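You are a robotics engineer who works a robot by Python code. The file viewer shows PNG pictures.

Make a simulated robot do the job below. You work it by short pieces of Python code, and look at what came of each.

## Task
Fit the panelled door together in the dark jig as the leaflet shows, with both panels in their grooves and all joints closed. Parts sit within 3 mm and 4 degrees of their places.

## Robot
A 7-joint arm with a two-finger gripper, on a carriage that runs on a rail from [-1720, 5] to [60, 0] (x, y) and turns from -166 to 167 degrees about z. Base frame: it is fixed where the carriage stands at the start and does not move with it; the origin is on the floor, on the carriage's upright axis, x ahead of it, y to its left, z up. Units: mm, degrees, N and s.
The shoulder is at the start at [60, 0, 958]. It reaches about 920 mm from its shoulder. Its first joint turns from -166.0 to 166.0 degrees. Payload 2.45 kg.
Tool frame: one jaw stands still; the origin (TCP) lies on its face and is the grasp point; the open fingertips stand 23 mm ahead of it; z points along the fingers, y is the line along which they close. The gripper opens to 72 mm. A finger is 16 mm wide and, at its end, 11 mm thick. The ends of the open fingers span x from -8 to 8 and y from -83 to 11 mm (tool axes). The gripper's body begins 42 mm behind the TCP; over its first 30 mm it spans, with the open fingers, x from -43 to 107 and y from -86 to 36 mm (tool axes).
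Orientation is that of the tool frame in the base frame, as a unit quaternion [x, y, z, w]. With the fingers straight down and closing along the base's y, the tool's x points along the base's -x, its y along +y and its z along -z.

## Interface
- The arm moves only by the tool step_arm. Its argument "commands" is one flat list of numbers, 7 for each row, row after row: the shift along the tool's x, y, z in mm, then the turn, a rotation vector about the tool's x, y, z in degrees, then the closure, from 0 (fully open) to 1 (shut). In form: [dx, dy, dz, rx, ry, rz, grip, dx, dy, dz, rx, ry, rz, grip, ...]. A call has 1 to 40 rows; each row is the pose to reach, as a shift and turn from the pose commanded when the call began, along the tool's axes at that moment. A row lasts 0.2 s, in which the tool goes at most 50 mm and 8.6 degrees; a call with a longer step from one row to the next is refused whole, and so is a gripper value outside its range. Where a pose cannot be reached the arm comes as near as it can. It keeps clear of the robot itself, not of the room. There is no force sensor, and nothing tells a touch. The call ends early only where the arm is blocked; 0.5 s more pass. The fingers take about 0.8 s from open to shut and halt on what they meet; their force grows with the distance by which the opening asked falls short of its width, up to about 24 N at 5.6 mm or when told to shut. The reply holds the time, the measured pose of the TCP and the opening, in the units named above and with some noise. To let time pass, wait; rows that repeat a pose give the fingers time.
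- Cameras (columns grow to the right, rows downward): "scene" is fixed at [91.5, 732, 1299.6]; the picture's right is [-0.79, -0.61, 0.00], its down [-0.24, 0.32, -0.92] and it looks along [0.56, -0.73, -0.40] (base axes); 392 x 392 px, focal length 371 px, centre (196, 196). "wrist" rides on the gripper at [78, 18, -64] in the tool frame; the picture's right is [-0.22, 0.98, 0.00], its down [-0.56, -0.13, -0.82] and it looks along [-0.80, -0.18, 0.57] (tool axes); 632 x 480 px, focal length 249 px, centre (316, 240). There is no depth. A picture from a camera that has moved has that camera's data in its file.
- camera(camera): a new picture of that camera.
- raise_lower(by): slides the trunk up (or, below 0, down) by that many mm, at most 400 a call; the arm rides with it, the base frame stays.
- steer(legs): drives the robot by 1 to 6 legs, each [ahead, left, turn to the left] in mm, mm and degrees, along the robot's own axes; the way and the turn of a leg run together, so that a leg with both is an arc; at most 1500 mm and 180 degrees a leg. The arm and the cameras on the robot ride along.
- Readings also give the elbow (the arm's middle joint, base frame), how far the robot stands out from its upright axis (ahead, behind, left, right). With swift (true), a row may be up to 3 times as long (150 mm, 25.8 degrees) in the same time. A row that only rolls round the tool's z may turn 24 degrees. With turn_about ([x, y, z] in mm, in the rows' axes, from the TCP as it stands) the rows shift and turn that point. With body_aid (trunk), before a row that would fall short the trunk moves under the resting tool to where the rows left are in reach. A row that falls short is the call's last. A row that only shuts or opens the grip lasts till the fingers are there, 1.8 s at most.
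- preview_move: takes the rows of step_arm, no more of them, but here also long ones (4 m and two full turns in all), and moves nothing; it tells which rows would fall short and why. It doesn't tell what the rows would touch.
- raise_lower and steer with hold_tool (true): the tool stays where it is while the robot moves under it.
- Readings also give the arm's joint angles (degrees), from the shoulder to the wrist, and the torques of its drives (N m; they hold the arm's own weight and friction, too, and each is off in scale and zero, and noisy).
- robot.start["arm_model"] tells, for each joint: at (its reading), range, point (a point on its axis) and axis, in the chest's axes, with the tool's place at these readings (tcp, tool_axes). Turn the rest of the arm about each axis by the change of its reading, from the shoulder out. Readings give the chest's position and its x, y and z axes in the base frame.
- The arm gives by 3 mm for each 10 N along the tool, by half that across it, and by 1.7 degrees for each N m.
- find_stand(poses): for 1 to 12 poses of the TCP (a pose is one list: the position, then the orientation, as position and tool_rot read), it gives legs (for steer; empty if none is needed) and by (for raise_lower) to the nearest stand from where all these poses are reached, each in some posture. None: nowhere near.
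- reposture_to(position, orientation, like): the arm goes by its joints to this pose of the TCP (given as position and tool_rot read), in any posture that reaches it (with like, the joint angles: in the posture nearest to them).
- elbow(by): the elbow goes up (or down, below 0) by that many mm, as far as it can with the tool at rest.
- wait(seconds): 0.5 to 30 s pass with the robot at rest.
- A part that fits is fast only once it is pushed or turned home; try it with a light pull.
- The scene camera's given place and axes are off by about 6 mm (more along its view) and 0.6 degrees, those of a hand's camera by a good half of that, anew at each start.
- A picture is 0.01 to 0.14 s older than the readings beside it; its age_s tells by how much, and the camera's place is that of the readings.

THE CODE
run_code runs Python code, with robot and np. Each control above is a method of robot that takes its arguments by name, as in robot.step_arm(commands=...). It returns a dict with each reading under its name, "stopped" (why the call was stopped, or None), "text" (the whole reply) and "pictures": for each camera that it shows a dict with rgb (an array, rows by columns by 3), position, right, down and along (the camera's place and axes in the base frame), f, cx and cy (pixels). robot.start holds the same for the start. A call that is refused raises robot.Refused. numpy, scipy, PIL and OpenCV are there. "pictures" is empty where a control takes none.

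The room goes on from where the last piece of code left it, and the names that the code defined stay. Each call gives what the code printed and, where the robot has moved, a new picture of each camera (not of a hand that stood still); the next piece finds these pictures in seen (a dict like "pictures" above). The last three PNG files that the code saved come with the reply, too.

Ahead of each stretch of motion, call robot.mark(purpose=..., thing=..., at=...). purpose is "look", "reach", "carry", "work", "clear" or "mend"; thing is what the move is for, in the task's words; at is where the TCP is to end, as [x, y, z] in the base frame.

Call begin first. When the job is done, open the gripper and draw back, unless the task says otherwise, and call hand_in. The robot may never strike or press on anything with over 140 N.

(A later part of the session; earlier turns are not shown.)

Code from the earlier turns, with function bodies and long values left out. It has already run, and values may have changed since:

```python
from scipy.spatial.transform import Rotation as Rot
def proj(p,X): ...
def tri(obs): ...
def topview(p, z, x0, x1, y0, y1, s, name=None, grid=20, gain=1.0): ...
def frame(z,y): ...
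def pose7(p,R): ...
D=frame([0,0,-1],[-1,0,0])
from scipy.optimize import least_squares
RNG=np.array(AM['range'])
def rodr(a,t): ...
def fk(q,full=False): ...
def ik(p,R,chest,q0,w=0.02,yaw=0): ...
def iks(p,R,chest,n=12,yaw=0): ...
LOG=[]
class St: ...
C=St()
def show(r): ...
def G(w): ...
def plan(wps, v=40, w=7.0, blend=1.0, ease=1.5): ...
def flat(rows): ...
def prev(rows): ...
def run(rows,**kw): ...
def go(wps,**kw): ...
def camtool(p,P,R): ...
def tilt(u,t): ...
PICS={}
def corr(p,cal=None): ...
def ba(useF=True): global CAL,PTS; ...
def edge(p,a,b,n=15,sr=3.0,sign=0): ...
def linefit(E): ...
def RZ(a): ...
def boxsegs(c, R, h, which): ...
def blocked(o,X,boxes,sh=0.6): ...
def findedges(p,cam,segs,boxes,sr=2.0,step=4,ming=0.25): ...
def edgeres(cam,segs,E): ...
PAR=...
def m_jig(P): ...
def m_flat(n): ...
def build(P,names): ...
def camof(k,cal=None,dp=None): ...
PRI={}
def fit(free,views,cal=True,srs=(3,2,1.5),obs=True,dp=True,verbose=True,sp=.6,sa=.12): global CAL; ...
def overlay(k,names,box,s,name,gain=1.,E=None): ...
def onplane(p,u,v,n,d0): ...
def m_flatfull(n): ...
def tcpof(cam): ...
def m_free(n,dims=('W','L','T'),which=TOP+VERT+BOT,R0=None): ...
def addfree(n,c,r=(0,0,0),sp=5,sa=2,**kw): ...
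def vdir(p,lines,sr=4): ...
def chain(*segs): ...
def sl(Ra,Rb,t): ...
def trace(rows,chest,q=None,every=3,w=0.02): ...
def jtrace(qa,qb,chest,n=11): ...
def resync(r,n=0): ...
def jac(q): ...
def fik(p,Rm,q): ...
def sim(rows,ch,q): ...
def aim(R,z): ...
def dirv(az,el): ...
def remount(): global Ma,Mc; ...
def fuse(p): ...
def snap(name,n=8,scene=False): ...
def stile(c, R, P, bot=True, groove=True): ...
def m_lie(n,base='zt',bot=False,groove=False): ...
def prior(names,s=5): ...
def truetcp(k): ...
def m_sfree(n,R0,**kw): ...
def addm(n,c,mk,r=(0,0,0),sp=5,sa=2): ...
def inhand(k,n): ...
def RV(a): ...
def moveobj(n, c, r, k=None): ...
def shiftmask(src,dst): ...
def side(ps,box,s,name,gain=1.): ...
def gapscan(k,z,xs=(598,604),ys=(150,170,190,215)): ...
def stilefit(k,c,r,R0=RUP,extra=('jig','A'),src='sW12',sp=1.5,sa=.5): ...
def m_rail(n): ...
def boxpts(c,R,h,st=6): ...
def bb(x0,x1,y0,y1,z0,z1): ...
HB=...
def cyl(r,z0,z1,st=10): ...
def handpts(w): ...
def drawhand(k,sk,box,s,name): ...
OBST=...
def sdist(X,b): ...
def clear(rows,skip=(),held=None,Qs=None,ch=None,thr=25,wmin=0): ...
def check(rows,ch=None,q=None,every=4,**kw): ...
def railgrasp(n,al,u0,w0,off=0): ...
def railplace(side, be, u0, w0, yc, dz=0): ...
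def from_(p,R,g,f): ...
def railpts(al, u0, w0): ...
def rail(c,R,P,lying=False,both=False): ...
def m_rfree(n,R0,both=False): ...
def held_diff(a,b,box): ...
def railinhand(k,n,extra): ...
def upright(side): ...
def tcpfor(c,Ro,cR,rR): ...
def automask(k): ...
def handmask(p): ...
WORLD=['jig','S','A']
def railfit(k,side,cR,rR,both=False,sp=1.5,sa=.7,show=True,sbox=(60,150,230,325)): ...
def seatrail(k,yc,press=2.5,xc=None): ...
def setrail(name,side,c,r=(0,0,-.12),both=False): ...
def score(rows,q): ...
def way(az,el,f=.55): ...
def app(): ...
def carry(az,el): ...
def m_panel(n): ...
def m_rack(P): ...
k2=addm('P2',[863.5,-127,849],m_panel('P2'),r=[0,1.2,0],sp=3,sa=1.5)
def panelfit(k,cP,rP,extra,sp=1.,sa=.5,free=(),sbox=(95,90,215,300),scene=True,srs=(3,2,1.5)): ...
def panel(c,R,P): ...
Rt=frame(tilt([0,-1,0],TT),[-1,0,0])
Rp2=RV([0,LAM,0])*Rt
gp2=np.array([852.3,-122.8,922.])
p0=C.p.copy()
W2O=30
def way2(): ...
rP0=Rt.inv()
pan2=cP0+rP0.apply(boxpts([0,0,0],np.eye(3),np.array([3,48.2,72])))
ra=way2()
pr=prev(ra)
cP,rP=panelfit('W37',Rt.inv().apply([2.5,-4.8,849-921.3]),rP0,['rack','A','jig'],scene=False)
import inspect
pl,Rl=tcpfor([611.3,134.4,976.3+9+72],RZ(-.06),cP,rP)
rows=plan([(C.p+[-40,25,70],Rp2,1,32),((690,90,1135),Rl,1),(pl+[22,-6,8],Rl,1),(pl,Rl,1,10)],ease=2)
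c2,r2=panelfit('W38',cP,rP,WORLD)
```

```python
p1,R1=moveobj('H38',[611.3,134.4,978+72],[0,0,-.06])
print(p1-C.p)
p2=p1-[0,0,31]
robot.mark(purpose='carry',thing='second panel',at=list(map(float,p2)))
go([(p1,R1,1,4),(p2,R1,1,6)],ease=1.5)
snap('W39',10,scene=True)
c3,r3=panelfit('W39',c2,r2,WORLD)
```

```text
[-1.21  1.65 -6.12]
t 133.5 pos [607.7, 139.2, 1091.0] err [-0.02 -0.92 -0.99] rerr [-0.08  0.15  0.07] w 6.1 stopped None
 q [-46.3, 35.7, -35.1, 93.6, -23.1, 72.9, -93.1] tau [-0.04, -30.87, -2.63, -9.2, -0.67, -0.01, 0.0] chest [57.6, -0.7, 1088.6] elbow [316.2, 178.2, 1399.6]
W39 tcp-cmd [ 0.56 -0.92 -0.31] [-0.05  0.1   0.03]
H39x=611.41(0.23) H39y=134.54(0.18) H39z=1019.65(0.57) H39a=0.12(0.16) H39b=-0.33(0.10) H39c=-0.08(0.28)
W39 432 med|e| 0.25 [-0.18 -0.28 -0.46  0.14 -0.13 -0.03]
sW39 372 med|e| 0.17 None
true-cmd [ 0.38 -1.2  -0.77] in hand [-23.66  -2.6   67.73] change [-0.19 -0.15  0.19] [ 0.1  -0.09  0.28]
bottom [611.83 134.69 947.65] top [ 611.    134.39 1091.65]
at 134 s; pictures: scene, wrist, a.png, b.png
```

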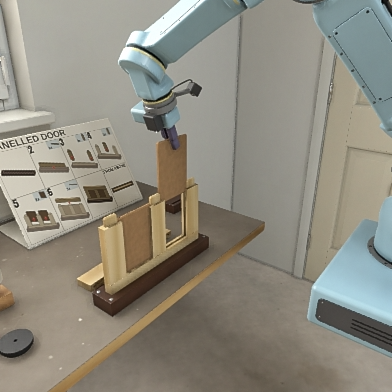

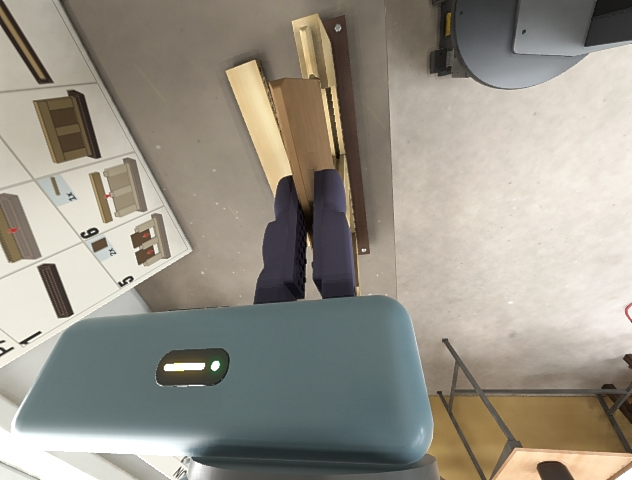

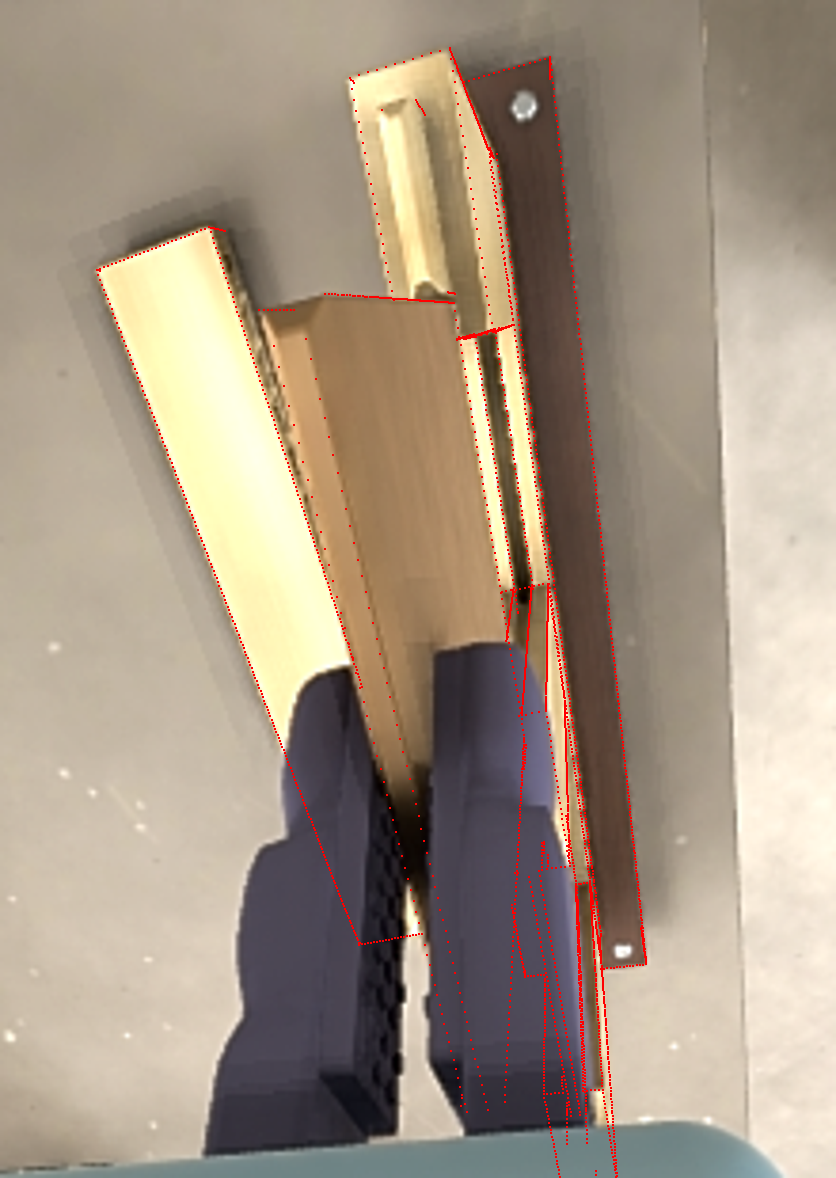

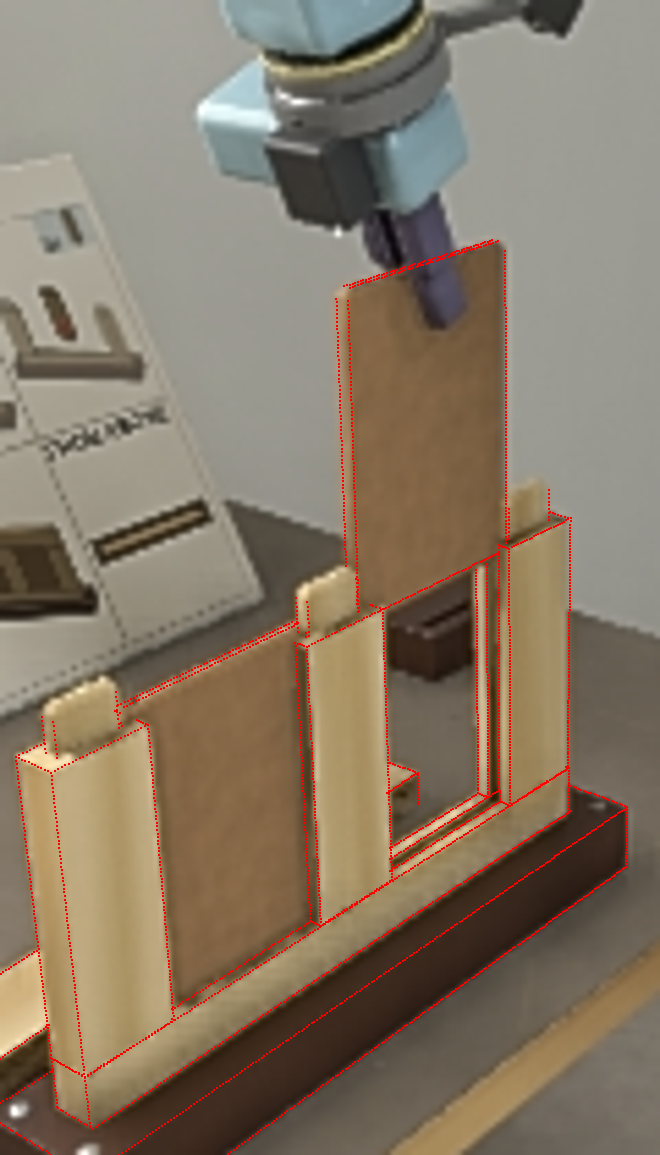

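```python
p3=C.p+[0.1,-0.1,-(947.3-830)]
rows=plan([(C.p+[0,0,-20],R1,1,10),(p3+[0,0,12],R1,1,18),(p3,R1,1,10)],ease=1.5)
check(rows)
robot.mark(purpose='carry',thing='second panel',at=list(map(float,p3)))
run(rows)
snap('W40',10,scene=True)
c4,r4=panelfit('W40',c3,r3,WORLD,sbox=(95,130,215,300))
```

```text
rows 10 margin [118.  73. 112.  48. 141.  91.  79.] maxstep [0. 2. 1. 1. 1. 3. 1.] err 0.0
  end q [-44.  45. -32.  99. -14.  55. -85.]
  clear: [(('black', 'RM'), (20.8, 9))]
t 135.8 pos [607.8, 140.3, 973.7] err [-0.02  0.28 -0.99] rerr [-0.08  0.31  0.04] w 6.1 stopped None
 q [-44.1, 45.5, -31.4, 99.2, -14.4, 55.3, -85.4] tau [-0.22, -33.05, -2.78, -7.79, -0.49, -0.03, 0.01] chest [57.4, -0.9, 1088.1] elbow [354.7, 202.4, 1349.8]
W40 tcp-cmd [ 0.12  0.04 -0.33] [-0.03  0.16  0.1 ]
H40x=611.29(0.19) H40y=134.83(0.40) H40z=902.31(0.53) H40a=0.11(0.40) H40b=-0.30(0.09) H40c=0.12(0.31)
W40 385 med|e| 0.18 [ 0.15 -0.93 -0.86  0.06 -0.23  0.04]
sW40 331 med|e| 0.17 None
true-cmd [ 0.28 -0.89 -1.2 ] in hand [-23.63  -2.41  67.32] change [ 0.03  0.18 -0.41] [-0.04 -0.04 -0.08]
bottom [611.67 134.96 830.31] top [610.91 134.69 974.31]
at 136 s; pictures: scene, wrist, a.png, b.png
```

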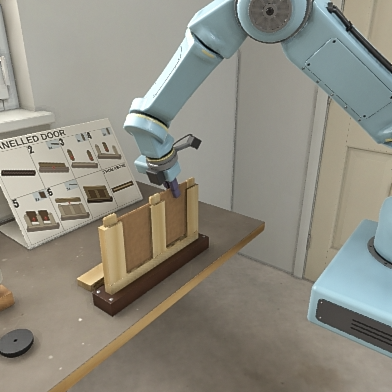

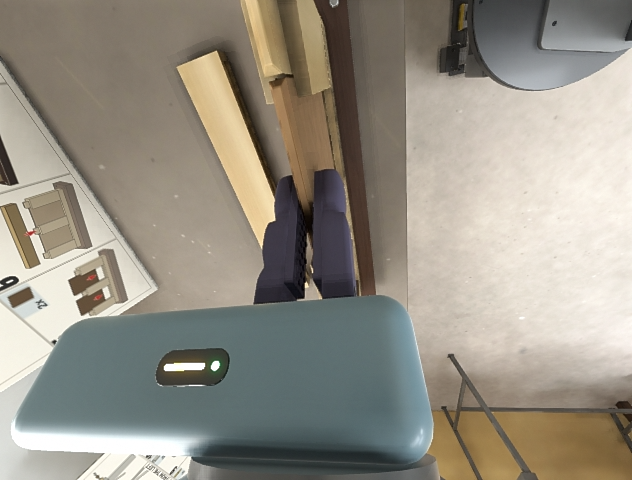

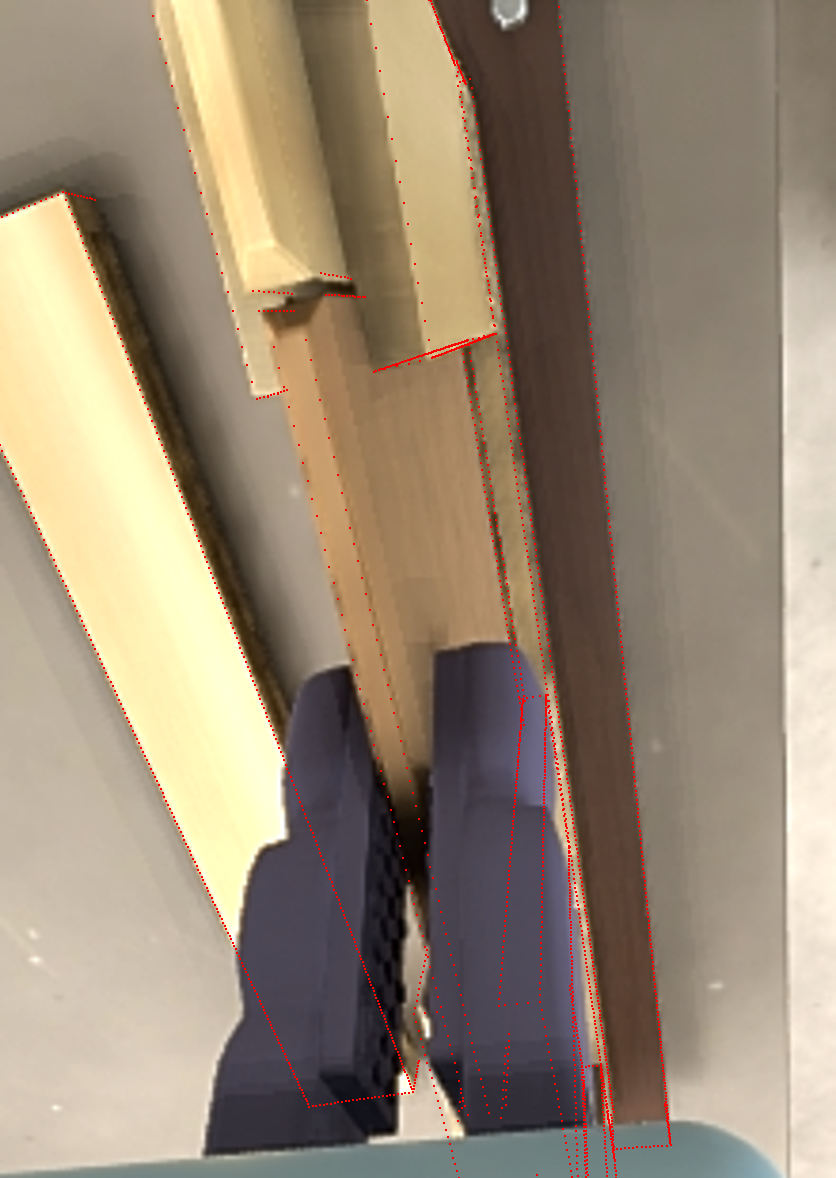

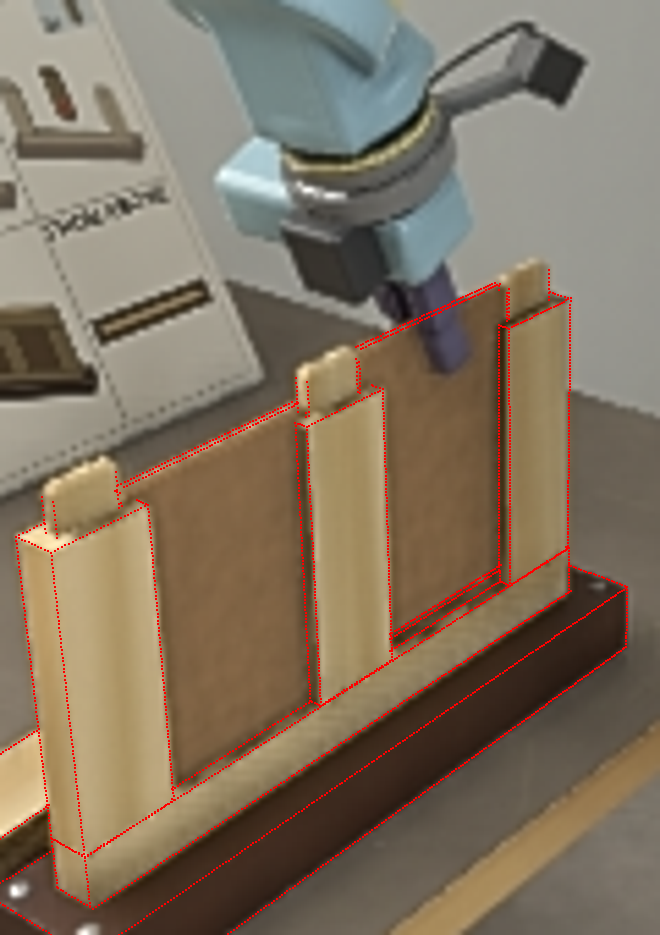

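```python
p4=C.p+[0,0,-12.6]
rows=plan([(p4,R1,1,4)],ease=1.5)
check(rows,every=1)
robot.mark(purpose='work',thing='second panel',at=list(map(float,p4)))
run(rows)
snap('W41',10,scene=True)
c5,r5=panelfit('W41',c4,r4,WORLD,sbox=(95,130,215,300))
```

```text
rows 5 margin [120.  71. 116.  48. 150. 109.  87.] maxstep [0. 0. 0. 0. 0. 0. 0.] err 0.0
  end q [-44.  47. -31.  99. -14.  54. -85.]
  clear: [(('black', 'RM'), (8.2, 4)), (('body', 'RM'), (20.9, 4))]
t 137.0 pos [607.4, 138.9, 962.4] err [-0.42 -1.12  0.31] rerr [-0.08  0.15  0.07] w 6.1 stopped None
 q [-44.4, 46.9, -32.0, 99.5, -12.6, 53.9, -85.6] tau [-0.81, -32.35, -2.87, -6.65, -0.15, -0.17, 0.06] chest [58.1, 0.3, 1086.7] elbow [357.2, 208.4, 1344.0]
W41 tcp-cmd [ 0.45 -1.    0.32] [-0.07  0.11  0.04]
H41x=611.08(0.57) H41y=135.29(0.44) H41z=891.48(0.55) H41a=-0.13(0.41) H41b=-0.20(0.43) H41c=-0.15(0.36)
W41 402 med|e| 0.19 [-0.2   0.13 -0.48  0.06 -0.12  0.06]
sW41 314 med|e| 0.17 None
true-cmd [ 0.25 -0.87 -0.16] in hand [-23.81  -2.32  66.45] change [-0.18  0.1  -0.87] [-0.14  0.2   0.2 ]
bottom [611.32 135.12 819.48] top [610.83 135.46 963.48]
at 137 s; pictures: scene, wrist, a.png, b.png
```

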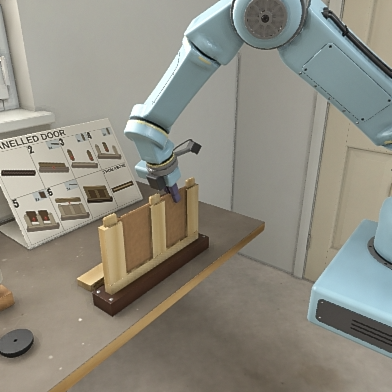

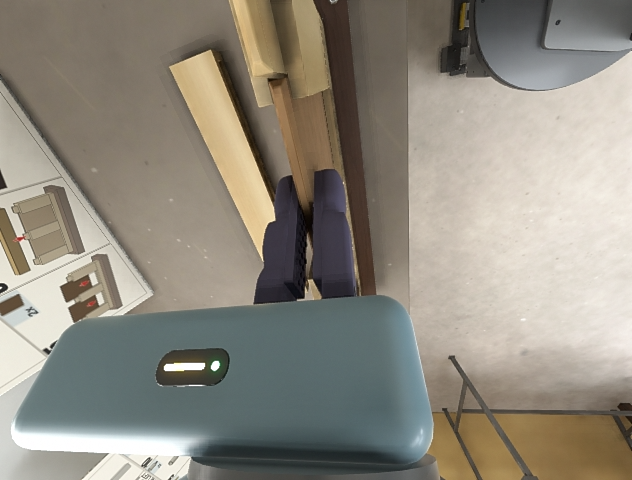

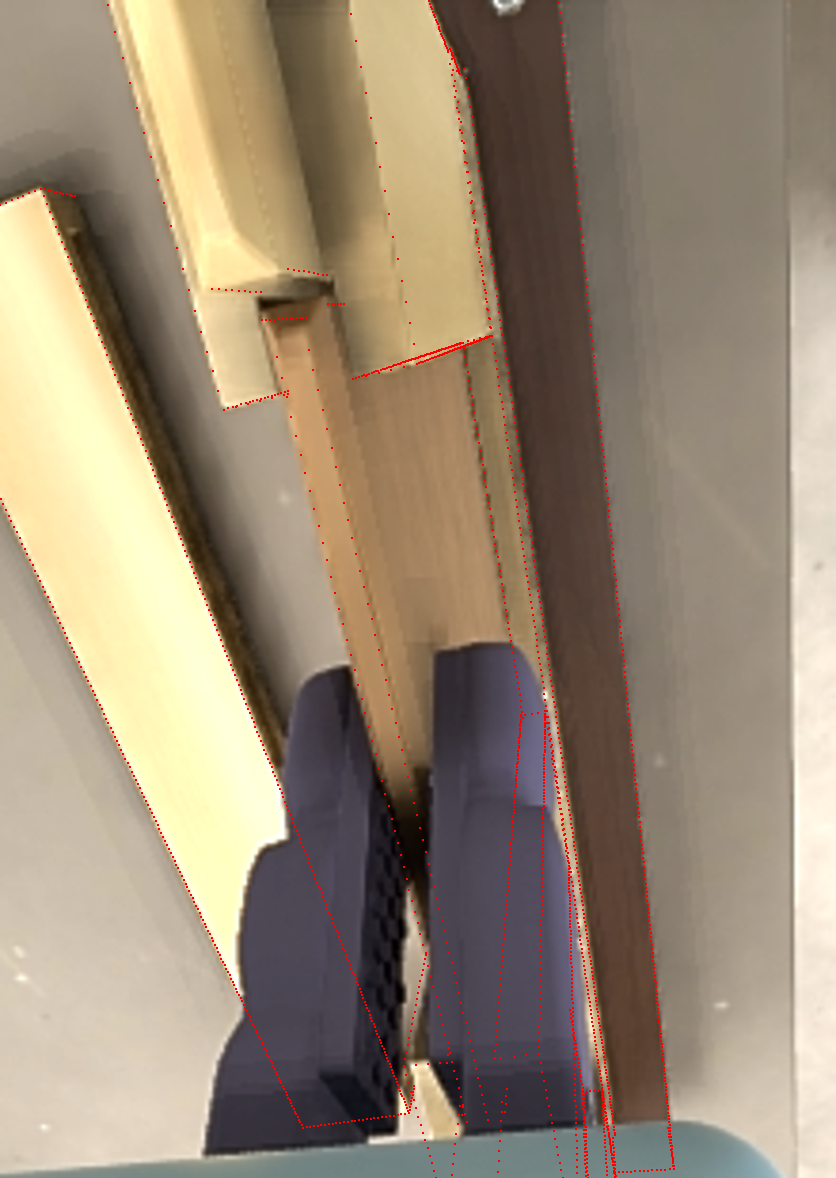

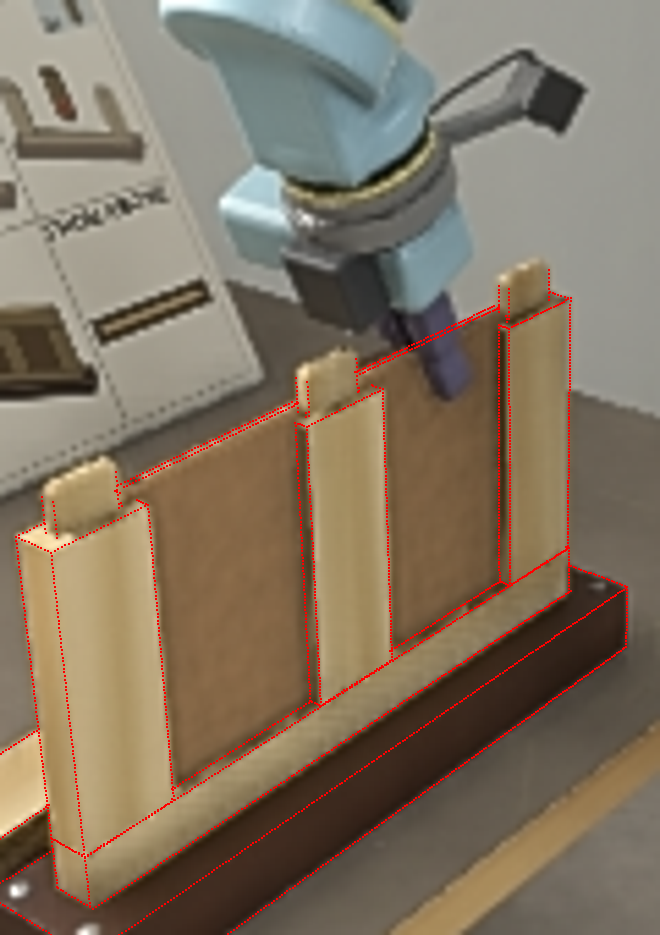

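```python
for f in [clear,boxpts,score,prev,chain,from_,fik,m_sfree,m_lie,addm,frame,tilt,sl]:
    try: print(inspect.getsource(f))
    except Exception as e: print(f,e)
print(OBST)
print(RNG)
for i,(p,R,g,r) in enumerate(LOG): print(i,p.round(1),R.apply([0,0,1]).round(2),R.apply([0,1,0]).round(2),round(g,2),np.round(r['joint angles']),np.round(r['chest position']))
print({k:round(v,2) for k,v in PAR.items() if k[0] in 'AS' or not k[0] in 'HW'})
```

```text
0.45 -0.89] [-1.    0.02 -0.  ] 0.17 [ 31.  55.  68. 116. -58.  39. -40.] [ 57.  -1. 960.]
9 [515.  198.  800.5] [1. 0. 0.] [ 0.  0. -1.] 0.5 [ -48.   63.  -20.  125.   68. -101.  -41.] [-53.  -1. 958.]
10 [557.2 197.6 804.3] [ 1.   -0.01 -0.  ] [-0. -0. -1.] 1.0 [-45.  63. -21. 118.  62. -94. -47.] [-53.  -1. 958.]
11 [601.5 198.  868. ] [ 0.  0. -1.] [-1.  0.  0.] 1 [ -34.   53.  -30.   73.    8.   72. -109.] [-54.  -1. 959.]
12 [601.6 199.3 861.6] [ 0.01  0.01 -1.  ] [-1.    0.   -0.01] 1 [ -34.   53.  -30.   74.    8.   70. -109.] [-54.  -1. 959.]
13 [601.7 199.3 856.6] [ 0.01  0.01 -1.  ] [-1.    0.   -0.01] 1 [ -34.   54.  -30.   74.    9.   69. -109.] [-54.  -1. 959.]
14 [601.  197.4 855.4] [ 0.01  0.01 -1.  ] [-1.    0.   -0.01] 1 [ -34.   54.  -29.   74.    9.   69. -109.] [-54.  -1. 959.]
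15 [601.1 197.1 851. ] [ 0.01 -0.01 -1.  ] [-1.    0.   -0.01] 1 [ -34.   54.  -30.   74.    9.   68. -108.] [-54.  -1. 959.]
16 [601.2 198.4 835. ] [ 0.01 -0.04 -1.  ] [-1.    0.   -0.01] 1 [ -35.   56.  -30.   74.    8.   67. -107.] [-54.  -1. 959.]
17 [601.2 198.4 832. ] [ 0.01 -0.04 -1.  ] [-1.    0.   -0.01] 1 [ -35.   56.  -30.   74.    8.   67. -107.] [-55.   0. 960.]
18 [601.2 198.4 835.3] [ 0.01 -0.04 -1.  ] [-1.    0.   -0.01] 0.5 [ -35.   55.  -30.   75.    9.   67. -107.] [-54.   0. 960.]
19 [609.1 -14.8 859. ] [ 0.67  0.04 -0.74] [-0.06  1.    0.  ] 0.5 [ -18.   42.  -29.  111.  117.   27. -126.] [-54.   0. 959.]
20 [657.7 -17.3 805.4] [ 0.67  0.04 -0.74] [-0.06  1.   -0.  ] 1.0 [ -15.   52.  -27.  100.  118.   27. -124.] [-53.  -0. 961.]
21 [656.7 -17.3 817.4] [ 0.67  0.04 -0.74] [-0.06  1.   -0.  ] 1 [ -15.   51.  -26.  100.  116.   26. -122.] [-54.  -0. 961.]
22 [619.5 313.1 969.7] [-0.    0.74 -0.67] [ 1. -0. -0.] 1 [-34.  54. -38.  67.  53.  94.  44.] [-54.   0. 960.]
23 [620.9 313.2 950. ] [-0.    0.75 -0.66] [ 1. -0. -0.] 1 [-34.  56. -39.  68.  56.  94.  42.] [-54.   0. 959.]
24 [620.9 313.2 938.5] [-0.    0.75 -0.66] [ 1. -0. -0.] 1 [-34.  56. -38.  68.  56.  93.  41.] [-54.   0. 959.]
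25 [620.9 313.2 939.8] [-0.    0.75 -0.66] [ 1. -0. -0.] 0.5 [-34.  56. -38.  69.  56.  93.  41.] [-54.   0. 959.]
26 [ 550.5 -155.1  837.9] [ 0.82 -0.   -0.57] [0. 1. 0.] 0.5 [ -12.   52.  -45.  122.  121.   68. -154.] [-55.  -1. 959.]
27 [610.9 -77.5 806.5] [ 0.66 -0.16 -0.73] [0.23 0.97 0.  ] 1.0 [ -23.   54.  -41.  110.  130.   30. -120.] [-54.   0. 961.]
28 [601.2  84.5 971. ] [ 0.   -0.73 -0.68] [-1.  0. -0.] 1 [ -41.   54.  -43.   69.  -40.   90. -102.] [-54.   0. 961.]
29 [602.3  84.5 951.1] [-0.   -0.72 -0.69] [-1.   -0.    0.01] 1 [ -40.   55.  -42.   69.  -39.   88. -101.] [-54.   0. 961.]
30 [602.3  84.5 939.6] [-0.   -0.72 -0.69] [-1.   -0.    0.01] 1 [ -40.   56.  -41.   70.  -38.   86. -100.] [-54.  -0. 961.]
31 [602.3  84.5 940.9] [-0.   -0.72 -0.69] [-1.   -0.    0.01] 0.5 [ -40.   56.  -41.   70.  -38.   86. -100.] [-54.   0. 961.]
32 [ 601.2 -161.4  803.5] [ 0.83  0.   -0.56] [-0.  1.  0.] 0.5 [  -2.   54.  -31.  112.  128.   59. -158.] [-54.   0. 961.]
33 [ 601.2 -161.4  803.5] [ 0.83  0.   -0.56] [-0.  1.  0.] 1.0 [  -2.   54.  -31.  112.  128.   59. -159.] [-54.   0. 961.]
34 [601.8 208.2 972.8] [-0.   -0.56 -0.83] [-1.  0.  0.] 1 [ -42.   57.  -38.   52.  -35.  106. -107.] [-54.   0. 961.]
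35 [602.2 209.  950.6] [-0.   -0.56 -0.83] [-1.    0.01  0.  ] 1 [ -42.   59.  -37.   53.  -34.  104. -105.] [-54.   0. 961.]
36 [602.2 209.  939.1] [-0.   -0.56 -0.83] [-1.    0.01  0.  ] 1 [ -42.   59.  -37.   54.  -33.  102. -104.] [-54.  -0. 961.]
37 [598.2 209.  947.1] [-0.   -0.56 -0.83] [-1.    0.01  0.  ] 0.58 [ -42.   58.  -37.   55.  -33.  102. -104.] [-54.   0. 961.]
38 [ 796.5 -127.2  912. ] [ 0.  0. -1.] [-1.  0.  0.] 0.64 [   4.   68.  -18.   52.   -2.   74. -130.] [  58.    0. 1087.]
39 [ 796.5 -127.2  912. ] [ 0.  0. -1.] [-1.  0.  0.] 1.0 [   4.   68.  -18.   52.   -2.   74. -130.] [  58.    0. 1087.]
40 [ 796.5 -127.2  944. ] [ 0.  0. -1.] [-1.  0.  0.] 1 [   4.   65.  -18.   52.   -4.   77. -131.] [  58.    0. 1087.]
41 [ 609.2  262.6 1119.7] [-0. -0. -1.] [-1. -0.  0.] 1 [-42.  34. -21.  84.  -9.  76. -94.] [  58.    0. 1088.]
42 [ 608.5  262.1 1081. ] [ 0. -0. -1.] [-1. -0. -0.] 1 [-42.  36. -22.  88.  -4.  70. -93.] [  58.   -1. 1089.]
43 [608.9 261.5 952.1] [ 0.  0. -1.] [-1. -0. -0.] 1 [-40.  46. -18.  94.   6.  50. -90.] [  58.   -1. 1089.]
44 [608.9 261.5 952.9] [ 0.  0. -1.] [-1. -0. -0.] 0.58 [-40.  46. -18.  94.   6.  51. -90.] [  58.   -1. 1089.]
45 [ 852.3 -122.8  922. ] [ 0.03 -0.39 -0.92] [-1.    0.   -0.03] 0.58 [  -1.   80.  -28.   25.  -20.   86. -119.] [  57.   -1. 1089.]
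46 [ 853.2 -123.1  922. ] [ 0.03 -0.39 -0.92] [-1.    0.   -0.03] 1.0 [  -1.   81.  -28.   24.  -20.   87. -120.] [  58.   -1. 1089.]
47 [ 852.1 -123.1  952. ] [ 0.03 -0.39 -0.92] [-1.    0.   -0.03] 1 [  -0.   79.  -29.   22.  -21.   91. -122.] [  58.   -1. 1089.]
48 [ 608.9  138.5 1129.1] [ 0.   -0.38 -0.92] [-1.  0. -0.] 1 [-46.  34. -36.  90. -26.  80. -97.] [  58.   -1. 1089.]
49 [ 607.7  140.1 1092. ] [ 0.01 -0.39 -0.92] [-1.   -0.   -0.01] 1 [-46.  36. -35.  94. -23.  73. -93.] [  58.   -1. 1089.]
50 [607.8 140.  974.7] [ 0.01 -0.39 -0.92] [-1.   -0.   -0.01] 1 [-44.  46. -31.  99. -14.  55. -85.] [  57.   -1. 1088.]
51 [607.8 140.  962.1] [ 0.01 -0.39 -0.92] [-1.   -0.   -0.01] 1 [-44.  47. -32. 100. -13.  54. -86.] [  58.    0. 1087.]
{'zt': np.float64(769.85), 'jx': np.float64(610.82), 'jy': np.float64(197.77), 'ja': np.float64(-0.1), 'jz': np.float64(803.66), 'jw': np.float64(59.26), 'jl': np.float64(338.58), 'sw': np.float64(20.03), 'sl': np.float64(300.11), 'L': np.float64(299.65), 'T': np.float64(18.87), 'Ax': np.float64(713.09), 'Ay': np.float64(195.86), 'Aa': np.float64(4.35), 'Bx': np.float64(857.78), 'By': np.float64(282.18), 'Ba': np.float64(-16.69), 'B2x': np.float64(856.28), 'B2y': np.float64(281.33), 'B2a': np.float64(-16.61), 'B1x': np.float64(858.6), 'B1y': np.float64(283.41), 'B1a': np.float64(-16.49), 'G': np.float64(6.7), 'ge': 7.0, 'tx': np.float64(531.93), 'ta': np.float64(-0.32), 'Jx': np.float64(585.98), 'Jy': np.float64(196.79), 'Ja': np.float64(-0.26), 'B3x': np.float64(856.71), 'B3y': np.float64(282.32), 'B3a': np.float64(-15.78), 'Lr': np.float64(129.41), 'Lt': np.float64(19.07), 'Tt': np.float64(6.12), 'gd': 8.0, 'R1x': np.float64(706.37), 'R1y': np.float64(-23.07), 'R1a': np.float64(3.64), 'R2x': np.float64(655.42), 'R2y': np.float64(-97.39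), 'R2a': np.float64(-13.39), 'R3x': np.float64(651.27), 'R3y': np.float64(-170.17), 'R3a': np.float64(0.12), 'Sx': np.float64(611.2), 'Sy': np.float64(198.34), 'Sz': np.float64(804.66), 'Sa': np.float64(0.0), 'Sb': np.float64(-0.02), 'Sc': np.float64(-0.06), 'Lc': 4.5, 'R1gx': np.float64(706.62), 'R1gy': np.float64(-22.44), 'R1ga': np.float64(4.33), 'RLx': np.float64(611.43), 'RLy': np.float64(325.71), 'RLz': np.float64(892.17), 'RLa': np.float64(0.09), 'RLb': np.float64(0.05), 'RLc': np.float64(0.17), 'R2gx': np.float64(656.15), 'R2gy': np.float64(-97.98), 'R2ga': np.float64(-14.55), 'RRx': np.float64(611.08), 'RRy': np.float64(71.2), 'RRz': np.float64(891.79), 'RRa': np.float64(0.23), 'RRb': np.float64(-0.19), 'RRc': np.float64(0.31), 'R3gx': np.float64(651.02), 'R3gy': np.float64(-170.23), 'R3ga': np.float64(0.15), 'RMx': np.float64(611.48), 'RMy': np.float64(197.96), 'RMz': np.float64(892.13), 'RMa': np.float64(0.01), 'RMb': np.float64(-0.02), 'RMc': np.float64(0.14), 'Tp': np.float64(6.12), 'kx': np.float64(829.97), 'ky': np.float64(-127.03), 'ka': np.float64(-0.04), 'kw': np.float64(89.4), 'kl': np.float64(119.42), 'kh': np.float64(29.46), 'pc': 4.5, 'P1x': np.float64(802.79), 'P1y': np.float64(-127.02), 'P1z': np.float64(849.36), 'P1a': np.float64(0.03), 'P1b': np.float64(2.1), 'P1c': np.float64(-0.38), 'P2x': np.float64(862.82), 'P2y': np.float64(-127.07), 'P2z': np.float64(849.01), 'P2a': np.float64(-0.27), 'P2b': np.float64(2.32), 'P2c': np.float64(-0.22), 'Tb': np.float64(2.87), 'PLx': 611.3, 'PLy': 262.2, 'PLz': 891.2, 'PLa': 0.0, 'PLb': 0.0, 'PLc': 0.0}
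at 137 s; pictures: none, as the robot has not moved
```

```python
print(OBST)
print(RNG.T)
for i,(p,R,g,r) in enumerate(LOG[:10]): print(i,p.round(1),R.apply([0,0,1]).round(2),R.apply([0,1,0]).round(2),round(g,2),np.round(r['joint angles']),np.round(r['chest position']),r['opening'] if 'opening' in r else r.keys())
print(robot.start['arm_model'])
```

```text
ay([[ 0.,  0.,  1.],
       [ 0.,  1., -0.],
       [-1.,  0.,  0.]]), array([ 22.45, 149.82,   9.43]))], 'A': [(array([713.13, 195.93, 779.47]), array([[ 1.  , -0.08,  0.  ],
       [ 0.08,  1.  ,  0.  ],
       [ 0.  ,  0.  ,  1.  ]]), array([ 22.53, 149.97,   9.47]))], 'rack': [(array([ 829.97, -127.03,  784.57]), array([[ 1.,  0.,  0.],
       [-0.,  1., -0.],
       [-0.,  0.,  1.]]), array([44.7 , 59.71, 14.73]))], 'leaf': [(array([1035.,  115.,  890.]), array([[ 0.85,  0.  ,  0.53],
       [ 0.  ,  1.  ,  0.  ],
       [-0.53,  0.  ,  0.85]]), array([  6., 215., 150.]))], 'RL': [(array([611.43, 325.71, 892.17]), array([[-0.,  1.,  0.],
       [ 0.,  0., -1.],
       [-1., -0., -0.]]), array([64.71,  9.43, 14.45])), (array([617.82, 325.73, 892.16]), array([[-0.,  1.,  0.],
       [ 0.,  0., -1.],
       [-1., -0., -0.]]), array([64.71,  3.04, 22.45])), (array([611.36, 325.82, 817.93]), array([[-0.,  1.,  0.],
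       [ 0.,  0., -1.],
       [-1., -0., -0.]]), array([ 9.53,  3.06, 14.3 ])), (array([605.04, 325.69, 892.18]), array([[-0.,  1.,  0.],
       [ 0.,  0., -1.],
       [-1., -0., -0.]]), array([64.71,  3.04, 22.45])), (array([611.5 , 325.59, 966.41]), array([[-0.,  1.,  0.],
       [ 0.,  0., -1.],
       [-1., -0., -0.]]), array([ 9.53,  3.06, 14.3 ])), (array([611.37, 344.16, 892.2 ]), array([[-0.,  1.,  0.],
       [ 0.,  0., -1.],
       [-1., -0., -0.]]), array([64.71,  9.43,  4.  ]))], 'RR': [(array([611.08,  71.2 , 891.79]), array([[ 0.  , -1.  , -0.01],
       [ 0.  , -0.01,  1.  ],
       [-1.  , -0.  ,  0.  ]]), array([64.71,  9.43, 14.45])), (array([604.69,  71.16, 891.77]), array([[ 0.  , -1.  , -0.01],
       [ 0.  , -0.01,  1.  ],
       [-1.  , -0.  ,  0.  ]]), array([64.71,  3.04, 22.45])), (array([611.32,  71.49, 817.55]), array([[ 0.  , -1.  , -0.01],
       [ 0.  , -0.01,  1.  ],
       [-1.  , -0.  ,  0.  ]]), array([ 9.53,  3.06, 14.3 ])), (array([617.47,  71.23, 891.81]), array([[ 0.  , -1.  , -0.01],
       [ 0.  , -0.01,  1.  ],
       [-1.  , -0.  ,  0.  ]]), array([64.71,  3.04, 22.45])), (array([610.84,  70.9 , 966.03]), array([[ 0.  , -1.  , -0.01],
       [ 0.  , -0.01,  1.  ],
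       [-1.  , -0.  ,  0.  ]]), array([ 9.53,  3.06, 14.3 ])), (array([611.18,  52.75, 891.72]), array([[ 0.  , -1.  , -0.01],
       [ 0.  , -0.01,  1.  ],
       [-1.  , -0.  ,  0.  ]]), array([64.71,  9.43,  4.  ]))], 'RM': [(array([611.48, 197.96, 892.13]), array([[ 0., -1., -0.],
       [ 0., -0.,  1.],
       [-1., -0.,  0.]]), array([64.71,  9.43, 14.45])), (array([605.09, 197.94, 892.13]), array([[ 0., -1., -0.],
       [ 0., -0.,  1.],
       [-1., -0.,  0.]]), array([64.71,  3.04, 22.45])), (array([611.51, 197.97, 817.89]), array([[ 0., -1., -0.],
       [ 0., -0.,  1.],
       [-1., -0.,  0.]]), array([ 9.53,  3.06, 14.3 ])), (array([617.87, 197.97, 892.13]), array([[ 0., -1., -0.],
       [ 0., -0.,  1.],
       [-1., -0.,  0.]]), array([64.71,  3.04, 22.45])), (array([611.46, 197.94, 966.37]), array([[ 0., -1., -0.],
       [ 0., -0.,  1.],
       [-1., -0.,  0.]]), array([ 9.53,  3.06, 14.3 ]))], 'PL': [(array([611.3, 262.2, 891.2]), array([[1., 0., 0.],
       [0., 1., 0.],
       [0., 0., 1.]]), array([ 3.06, 48.05, 67.5 ])), (array([611.3, 262.2, 891.2]), array([[1., 0., 0.],
       [0., 1., 0.],
       [0., 0., 1.]]), array([ 1.44, 45.05, 72.  ]))]}
[[-164.  -84. -147.    2. -164. -164. -172.]
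 [ 164.  118.  147.  147.  164.  164.  172.]]
0 [660.  20. 950.] [ 0.  0. -1.] [-0.93  0.37  0.  ] 0.05 [ 31.  43.  54.  91. -59.  78. -58.] [ 57.   0. 958.] dict_keys(['stopped', 'text', 't', 'position', 'tool_rot', 'width', 'joint angles', 'joint torques', 'elbow', "joints allow a turn about the tool's z of", 'trunk travel left (down, up)', 'robot x, y, heading', 'stands out', 'chest position', 'chest axes', 'pictures'])
1 [813.1 234.1 846.5] [ 0.1   0.33 -0.94] [-0.96  0.29 -0.  ] 0.11 [  2.  72.  54.  46. -59.  75. -64.] [ 56.   0. 957.] dict_keys(['stopped', 'text', 't', 'position', 'tool_rot', 'width', 'joint angles', 'joint torques', 'elbow', "joints allow a turn about the tool's z of", 'trunk travel left (down, up)', 'robot x, y, heading', 'stands out', 'chest position', 'chest axes', 'pictures'])
2 [825.7 247.4 795.7] [ 0.1   0.33 -0.94] [-0.96  0.29 -0.  ] 1.0 [ -2.  79.  52.  38. -59.  74. -67.] [ 56.   0. 956.] dict_keys(['stopped', 'text', 't', 'position', 'tool_rot', 'width', 'joint angles', 'joint torques', 'elbow', "joints allow a turn about the tool's z of", 'trunk travel left (down, up)', 'robot x, y, heading', 'stands out', 'chest position', 'chest axes', 'pictures'])
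3 [565.3 154.  845.4] [ 0.    0.34 -0.94] [-1.  0.  0.] 1 [ 32.  53.  64. 116. -60.  44. -44.] [ 56.   1. 958.] dict_keys(['stopped', 'text', 't', 'position', 'tool_rot', 'width', 'joint angles', 'joint torques', 'elbow', "joints allow a turn about the tool's z of", 'trunk travel left (down, up)', 'robot x, y, heading', 'stands out', 'chest position', 'chest axes', 'pictures'])
4 [834.5 281.7 794.9] [ 0.13  0.44 -0.89] [-0.96  0.28 -0.  ] 1.0 [ -4.  82.  57.  33. -57.  71. -68.] [ 57.  -0. 959.] dict_keys(['stopped', 'text', 't', 'position', 'tool_rot', 'width', 'joint angles', 'joint torques', 'elbow', "joints allow a turn about the tool's z of", 'trunk travel left (down, up)', 'robot x, y, heading', 'stands out', 'chest position', 'chest axes', 'pictures'])
5 [833.5 281.7 802.9] [ 0.13  0.44 -0.89] [-0.96  0.28 -0.  ] 1 [ -3.  81.  57.  34. -57.  71. -68.] [ 57.  -0. 959.] dict_keys(['stopped', 'text', 't', 'position', 'tool_rot', 'width', 'joint angles', 'joint torques', 'elbow', "joints allow a turn about the tool's z of", 'trunk travel left (down, up)', 'robot x, y, heading', 'stands out', 'chest position', 'chest axes', 'pictures'])
6 [564.3 191.4 838.4] [ 0.    0.45 -0.89] [-1.  0.  0.] 1 [ 30.  57.  66. 115. -60.  38. -40.] [ 57.  -1. 960.] dict_keys(['stopped', 'text', 't', 'position', 'tool_rot', 'width', 'joint angles', 'joint torques', 'elbow', "joints allow a turn about the tool's z of", 'trunk travel left (down, up)', 'robot x, y, heading', 'stands out', 'chest position', 'chest axes', 'pictures'])
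7 [565.2 192.3 826.6] [ 0.01  0.45 -0.89] [-1.    0.02 -0.  ] 1 [ 29.  58.  64. 116. -61.  35. -38.] [ 56.  -1. 960.] dict_keys(['stopped', 'text', 't', 'position', 'tool_rot', 'width', 'joint angles', 'joint torques', 'elbow', "joints allow a turn about the tool's z of", 'trunk travel left (down, up)', 'robot x, y, heading', 'stands out', 'chest position', 'chest axes', 'pictures'])
8 [560.2 192.3 861.6] [ 0.01  0.45 -0.89] [-1.    0.02 -0.  ] 0.17 [ 31.  55.  68. 116. -58.  39. -40.] [ 57.  -1. 960.] dict_keys(['stopped', 'text', 't', 'position', 'tool_rot', 'width', 'joint angles', 'joint torques', 'elbow', "joints allow a turn about the tool's z of", 'trunk travel left (down, up)', 'robot x, y, heading', 'stands out', 'chest position', 'chest axes', 'pictures'])
9 [515.  198.  800.5] [1. 0. 0.] [ 0.  0. -1.] 0.5 [ -48.   63.  -20.  125.   68. -101.  -41.] [-53.  -1. 958.] dict_keys(['stopped', 'text', 't', 'position', 'tool_rot', 'width', 'joint angles', 'joint torques', 'elbow', "joints allow a turn about the tool's z of", 'trunk travel left (down, up)', 'robot x, y, heading', 'stands out', 'chest position', 'chest axes', 'pictures'])
{'at': [89.55, 12.35, 53.09, 103.74, -33.95, 81.81, -56.7], 'range': [[-164.0, 164.0], [-84.0, 118.0], [-147.0, 147.0], [2.0, 147.0], [-164.0, 164.0], [-164.0, 164.0], [-172.0, 172.0]], 'point': [[60.0, 0.0, -168.4], [60.0, 0.0, 0.0], [60.2, -26.0, 118.9], [91.5, -109.0, 391.6], [179.8, -175.4, 389.7], [351.9, -288.5, 311.1], [351.9, -288.4, 241.1]], 'axis': [[0.0, 0.0, -1.0], [1.0, 0.0079, 0.0], [0.0017, -0.2138, 0.9769], [0.5943, 0.7858, 0.171], [0.7808, -0.5129, -0.3568], [0.7242, 0.475, -0.4999], [0.0004, 0.0001, -1.0]], 'slides': [False, False, False, False, False, False, False], 'tcp': [352.0, -288.4, 129.5], 'tool_axes': [[-1.0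, 0.0007, -0.0004], [0.0007, 1.0, 0.0001], [0.0004, 0.0001, -1.0]]}
at 137 s; pictures: none, as the robot has not moved
```

```python
print(OBST['table'],OBST['jig'])
from PIL import Image
im=PICS['sW41']['rgb'];print(im.dtype,im.shape)
Image.fromarray(np.clip(im,0,255).astype('uint8')).resize((1176,1176),Image.LANCZOS).save('a.png')
```

```text
[(array([815.5, 350. , 755. ]), array([[1., 0., 0.],
       [0., 1., 0.],
       [0., 0., 1.]]), array([284.5, 550. ,  15. ]))] [(array([610.95, 197.91, 786.87]), array([[ 1.,  0.,  0.],
       [-0.,  1., -0.],
       [-0.,  0.,  1.]]), array([ 29.67, 169.23,  16.87]))]
uint8 (392, 392, 3)
at 137 s; pictures: a.png
```

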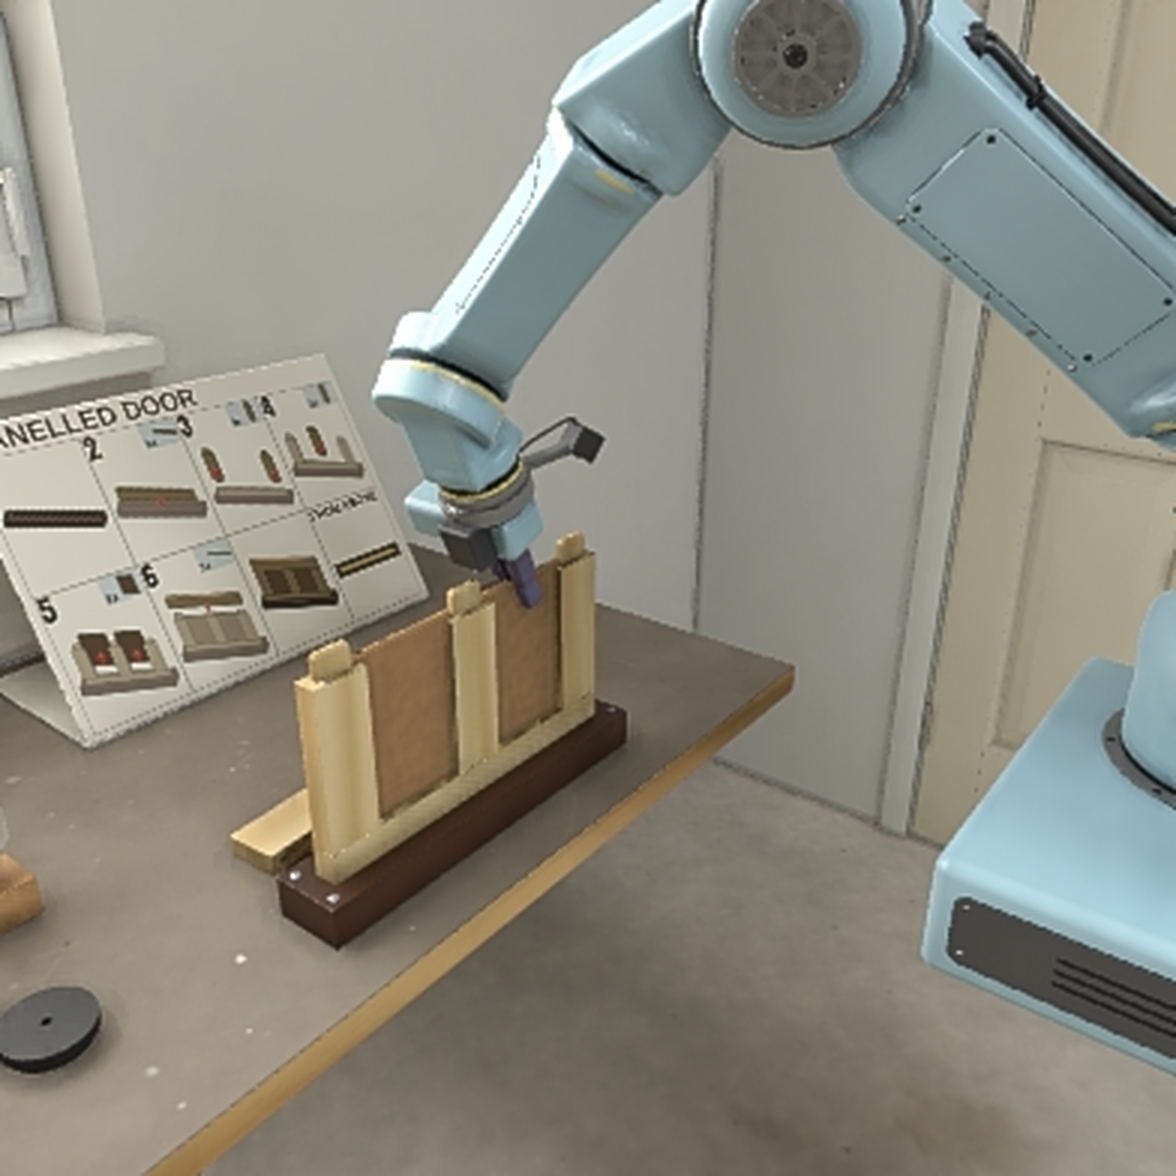

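```python
addm('PR',[611.3,134.8,891.3],m_panel('PR'),r=(0,0,0),sp=.5,sa=.2)
WORLD=['jig','S','A','RL','RR','RM','PL','PR']
OBST['PR']=[(b[0]+[0,134.8-262.2,0],b[1],b[2]) for b in OBST['PL']]
print([ (i,LOG[i][3]['width']) for i in (2,4,5,10,11,20,21)])
print(HB)
Aa=PAR['Aa'];cA=np.array([PAR['Ax'],PAR['Ay'],779.4]);uA=RZ(Aa).apply([1,0,0])
RA=RZ(Aa-180)*D
gA=cA+uA*22.5;gA[2]=794.6
print(gA,RA.apply([0,1,0]),RA.apply([1,0,0]))
P0=C.p.copy();Rn=C.R
def seg1():
    return chain(([(P0+[0,0,1],Rn,1,3),(None,None,G(30),3)],dict(ease=.5)))
rowsA=from_(P0+[0,0,1],Rn,G(30),lambda:plan([(P0+[-3,0,8],Rn,G(30),8),(P0+[-3,0,62],Rn,G(34),25),
   ((670,165,1045),RZ(-80)*sl(Rn,D,.6),G(50)),((735,195,1020),RZ(Aa-160)*D,G(60)),(gA+uA*4+[0,0,130],RA,G(60),35),(gA+uA*4+[0,0,55],RA,G(60),28)],w=8,ease=2))
qA=check(rowsA)
rowsB=from_(*rowsA[-1],lambda:plan([(gA+uA*4,RA,G(60),10)]))
qB=check(rowsB,q=qA)
```

```text
[(2, 44.3), (4, 44.6), (5, 44.6), (10, 18.7), (11, 18.4), (20, 18.0), (21, 18.0)]
{'body': (array([  0. , -26.5, -59. ]), array([[1., 0., 0.],
       [0., 1., 0.],
       [0., 0., 1.]]), array([18. , 59.5, 17. ])), 'black': (array([-31.5,  -5. , -61. ]), array([[1., 0., 0.],
       [0., 1., 0.],
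       [0., 0., 1.]]), array([11.5, 19. , 19. ])), 'cam': (array([ 87.6 ,  19.68, -71.  ]), array([[-0.22, -0.56, -0.8 ],
       [ 0.98, -0.12, -0.18],
       [ 0.01, -0.82,  0.58]]), array([13., 13., 13.])), 'arm': (array([ 60.,  11., -82.]), array([[1., 0., 0.],
       [0., 1., 0.],
       [0., 0., 1.]]), array([25., 11., 10.]))}
[735.52 197.57 794.6 ] [1.   0.08 0.  ] [-0.08  1.    0.  ]
  rows 31 margin [118.  35.  79.  47. 115.  68.  84.] maxstep [1. 4. 2. 3. 4. 4. 7.] err 0.0
  end q [-44.  83. -67.  66.  49.  85.  43.]
  clear: [(('fix', 'PR'), (0.9, 0)), (('black', 'RM'), (10.9, 0)), (('mov', 'PR'), (21.8, 1)), (('body', 'RM'), (23.2, 0))]
  rows 7 margin [120.  30.  80.  62. 111.  79. 127.] maxstep [0. 1. 0. 1. 1. 1. 0.] err 0.0
  end q [-43.  88. -65.  64.  53.  81.  45.]
  clear: [(('fore', 'RM'), (-8.8, 6)), (('fix', 'table'), (1.6, 6)), (('mov', 'table'), (1.6, 6)), (('fore', 'PL'), (3.4, 6)), (('fix', 'A'), (3.9, 4)), (('mov', 'A'), (11.0, 4)), (('fore', 'PR'), (14.7, 6)), (('mov', 'jig'), (20.5, 6))]
at 137 s; pictures: none, as the robot has not moved
```

```python
ch=np.array(C.last['chest position']);print(ch,C.last['trunk travel left (down, up)'])
def foredist(q,ch):
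    js=fk(q,True)[2]+ch;X=np.linspace(js[4],js[5],60)
    d=[(min(sdist(X,b).min() for b in OBST[o]),o) for o in('RL','RR','RM','PL','PR')]
    dd=np.min([sdist(X,b) for o in('RL','RR','RM','PL','PR') for b in OBST[o]],0)
    return min(d),np.linalg.norm(X[dd.argmin()]-js[5]),js
def swing(p,R,ch,q,q1):
    def f(x):
        qq=np.r_[q1,x];a,B=fk(qq);return np.r_[a-(p-ch),Rot.from_matrix(B@R.as_matrix().T).as_rotvec()*300]
    s=least_squares(f,q[1:]);return np.r_[q1,s.x],np.linalg.norm(s.fun)
for dz in(0,18):
    q=qB.copy()
    for q1 in range(-45,30,6):
        q,e=swing(gA,RA,ch+[0,0,dz],q,q1);d,s,js=foredist(q,ch+[0,0,dz]);print(dz,q.round(0),round(e,2),np.round(d[0],1),d[1],round(s),js[3].round(0),js[5].round(0))
# overlay of the forearm axis in the scene picture
q=np.array(C.last['joint angles']);js=fk(q,True)[2]+ch;print(js)
```

```text
[  58.1    0.3 1086.7] [-572.0, 18.0]
0 [-45.  90. -70.  65.  57.  85.  42.] 0.0 45.5 RM 112 [ 431.  262. 1073.] [736. 198. 976.]
0 [-39.  80. -48.  65.  41.  68.  53.] 0.0 65.7 RM 105 [ 450.  233. 1131.] [736. 198. 976.]
0 [-33.  75. -33.  65.  26.  59.  64.] 0.0 77.0 RM 93 [ 465.  201. 1159.] [736. 198. 976.]
0 [-27.  72. -19.  65.  11.  54.  74.] 0.0 83.8 RM 86 [ 478.  170. 1175.] [736. 198. 976.]
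0 [-21.  71.  -7.  65.  -4.  51.  84.] 0.0 88.0 RM 86 [ 490.  138. 1182.] [736. 198. 976.]
0 [-15.  71.   6.  65. -21.  51.  94.] 0.0 90.7 RM 82 [ 500.  106. 1183.] [736. 198. 976.]
0 [ -9.  72.  18.  65. -38.  54. 103.] 0.0 92.8 RM 78 [ 509.   74. 1176.] [736. 198. 976.]
0 [ -3.  75.  31.  65. -57.  59. 111.] 0.0 94.3 RM 78 [ 517.   41. 1161.] [736. 198. 976.]
0 [  3.  80.  46.  65. -76.  67. 116.] 0.0 91.0 RR 138 [ 523.    7. 1134.] [736. 198. 976.]
0 [   9.   89.   67.   65. -102.   83.  116.] 0.0 65.0 RR 157 [ 525.  -28. 1081.] [736. 198. 976.]
0 [  15.  102.   90.   71. -133.  102.  110.] 17.29 24.2 RR 164 [ 512.  -66. 1006.] [723. 182. 977.]
0 [  21.  103.   90.   80. -134.  100.  114.] 49.26 26.1 RR 127 [ 502. -106.  999.] [701. 152. 978.]
0 [  27.  104.   90.   87. -134.   98.  116.] 83.1 25.5 RR 86 [ 487. -144.  990.] [679. 119. 977.]
18 [-45.  93. -72.  64.  60.  86.  42.] 0.0 44.4 RM 112 [ 430.  261. 1072.] [736. 198. 976.]
18 [-39.  82. -49.  64.  43.  68.  53.] 0.0 66.2 RM 101 [ 452.  233. 1133.] [736. 198. 976.]
18 [-33.  77. -33.  64.  28.  59.  63.] 0.0 78.0 RM 93 [ 468.  202. 1162.] [736. 198. 976.]
18 [-27.  74. -20.  64.  13.  53.  74.] 0.0 85.0 RM 86 [ 481.  171. 1179.] [736. 198. 976.]
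18 [-21.  73.  -7.  64.  -4.  50.  84.] 0.0 89.2 RM 82 [ 493.  139. 1186.] [736. 198. 976.]
18 [-15.  73.   6.  64. -21.  50.  95.] 0.0 91.9 RM 78 [ 503.  107. 1186.] [736. 198. 976.]
18 [ -9.  74.  18.  64. -39.  53. 104.] 0.0 93.8 RM 78 [ 512.   75. 1180.] [736. 198. 976.]
18 [ -3.  77.  32.  64. -58.  58. 111.] 0.0 95.1 RM 75 [ 519.   42. 1164.] [736. 198. 976.]
18 [  3.  82.  47.  64. -78.  67. 116.] 0.0 91.8 RR 138 [ 525.    7. 1136.] [736. 198. 976.]
18 [   9.   91.   69.   64. -106.   83.  116.] 0.0 63.9 RR 161 [ 524.  -28. 1081.] [736. 198. 976.]
18 [  15.  103.   90.   70. -134.  101.  110.] 18.75 24.2 RR 164 [ 510.  -65. 1011.] [721. 181. 978.]
18 [  21.  104.   90.   79. -135.   99.  114.] 50.33 25.1 RR 127 [ 499. -105. 1003.] [699. 151. 979.]
18 [  27.  106.   90.   87. -136.   97.  116.] 83.76 23.8 RR 86 [ 483. -143.  993.] [677. 119. 978.]
[[ 118.1     0.3   918.3 ]
 [ 118.1     0.3  1086.7 ]
 [ 181.58   62.46 1169.88]
 [ 359.89  208.67 1340.36]
 [ 455.83  222.08 1287.2 ]
 [ 607.51  209.32 1127.77]
 [ 607.71  182.13 1063.27]]
at 137 s; pictures: none, as the robot has not moved
```

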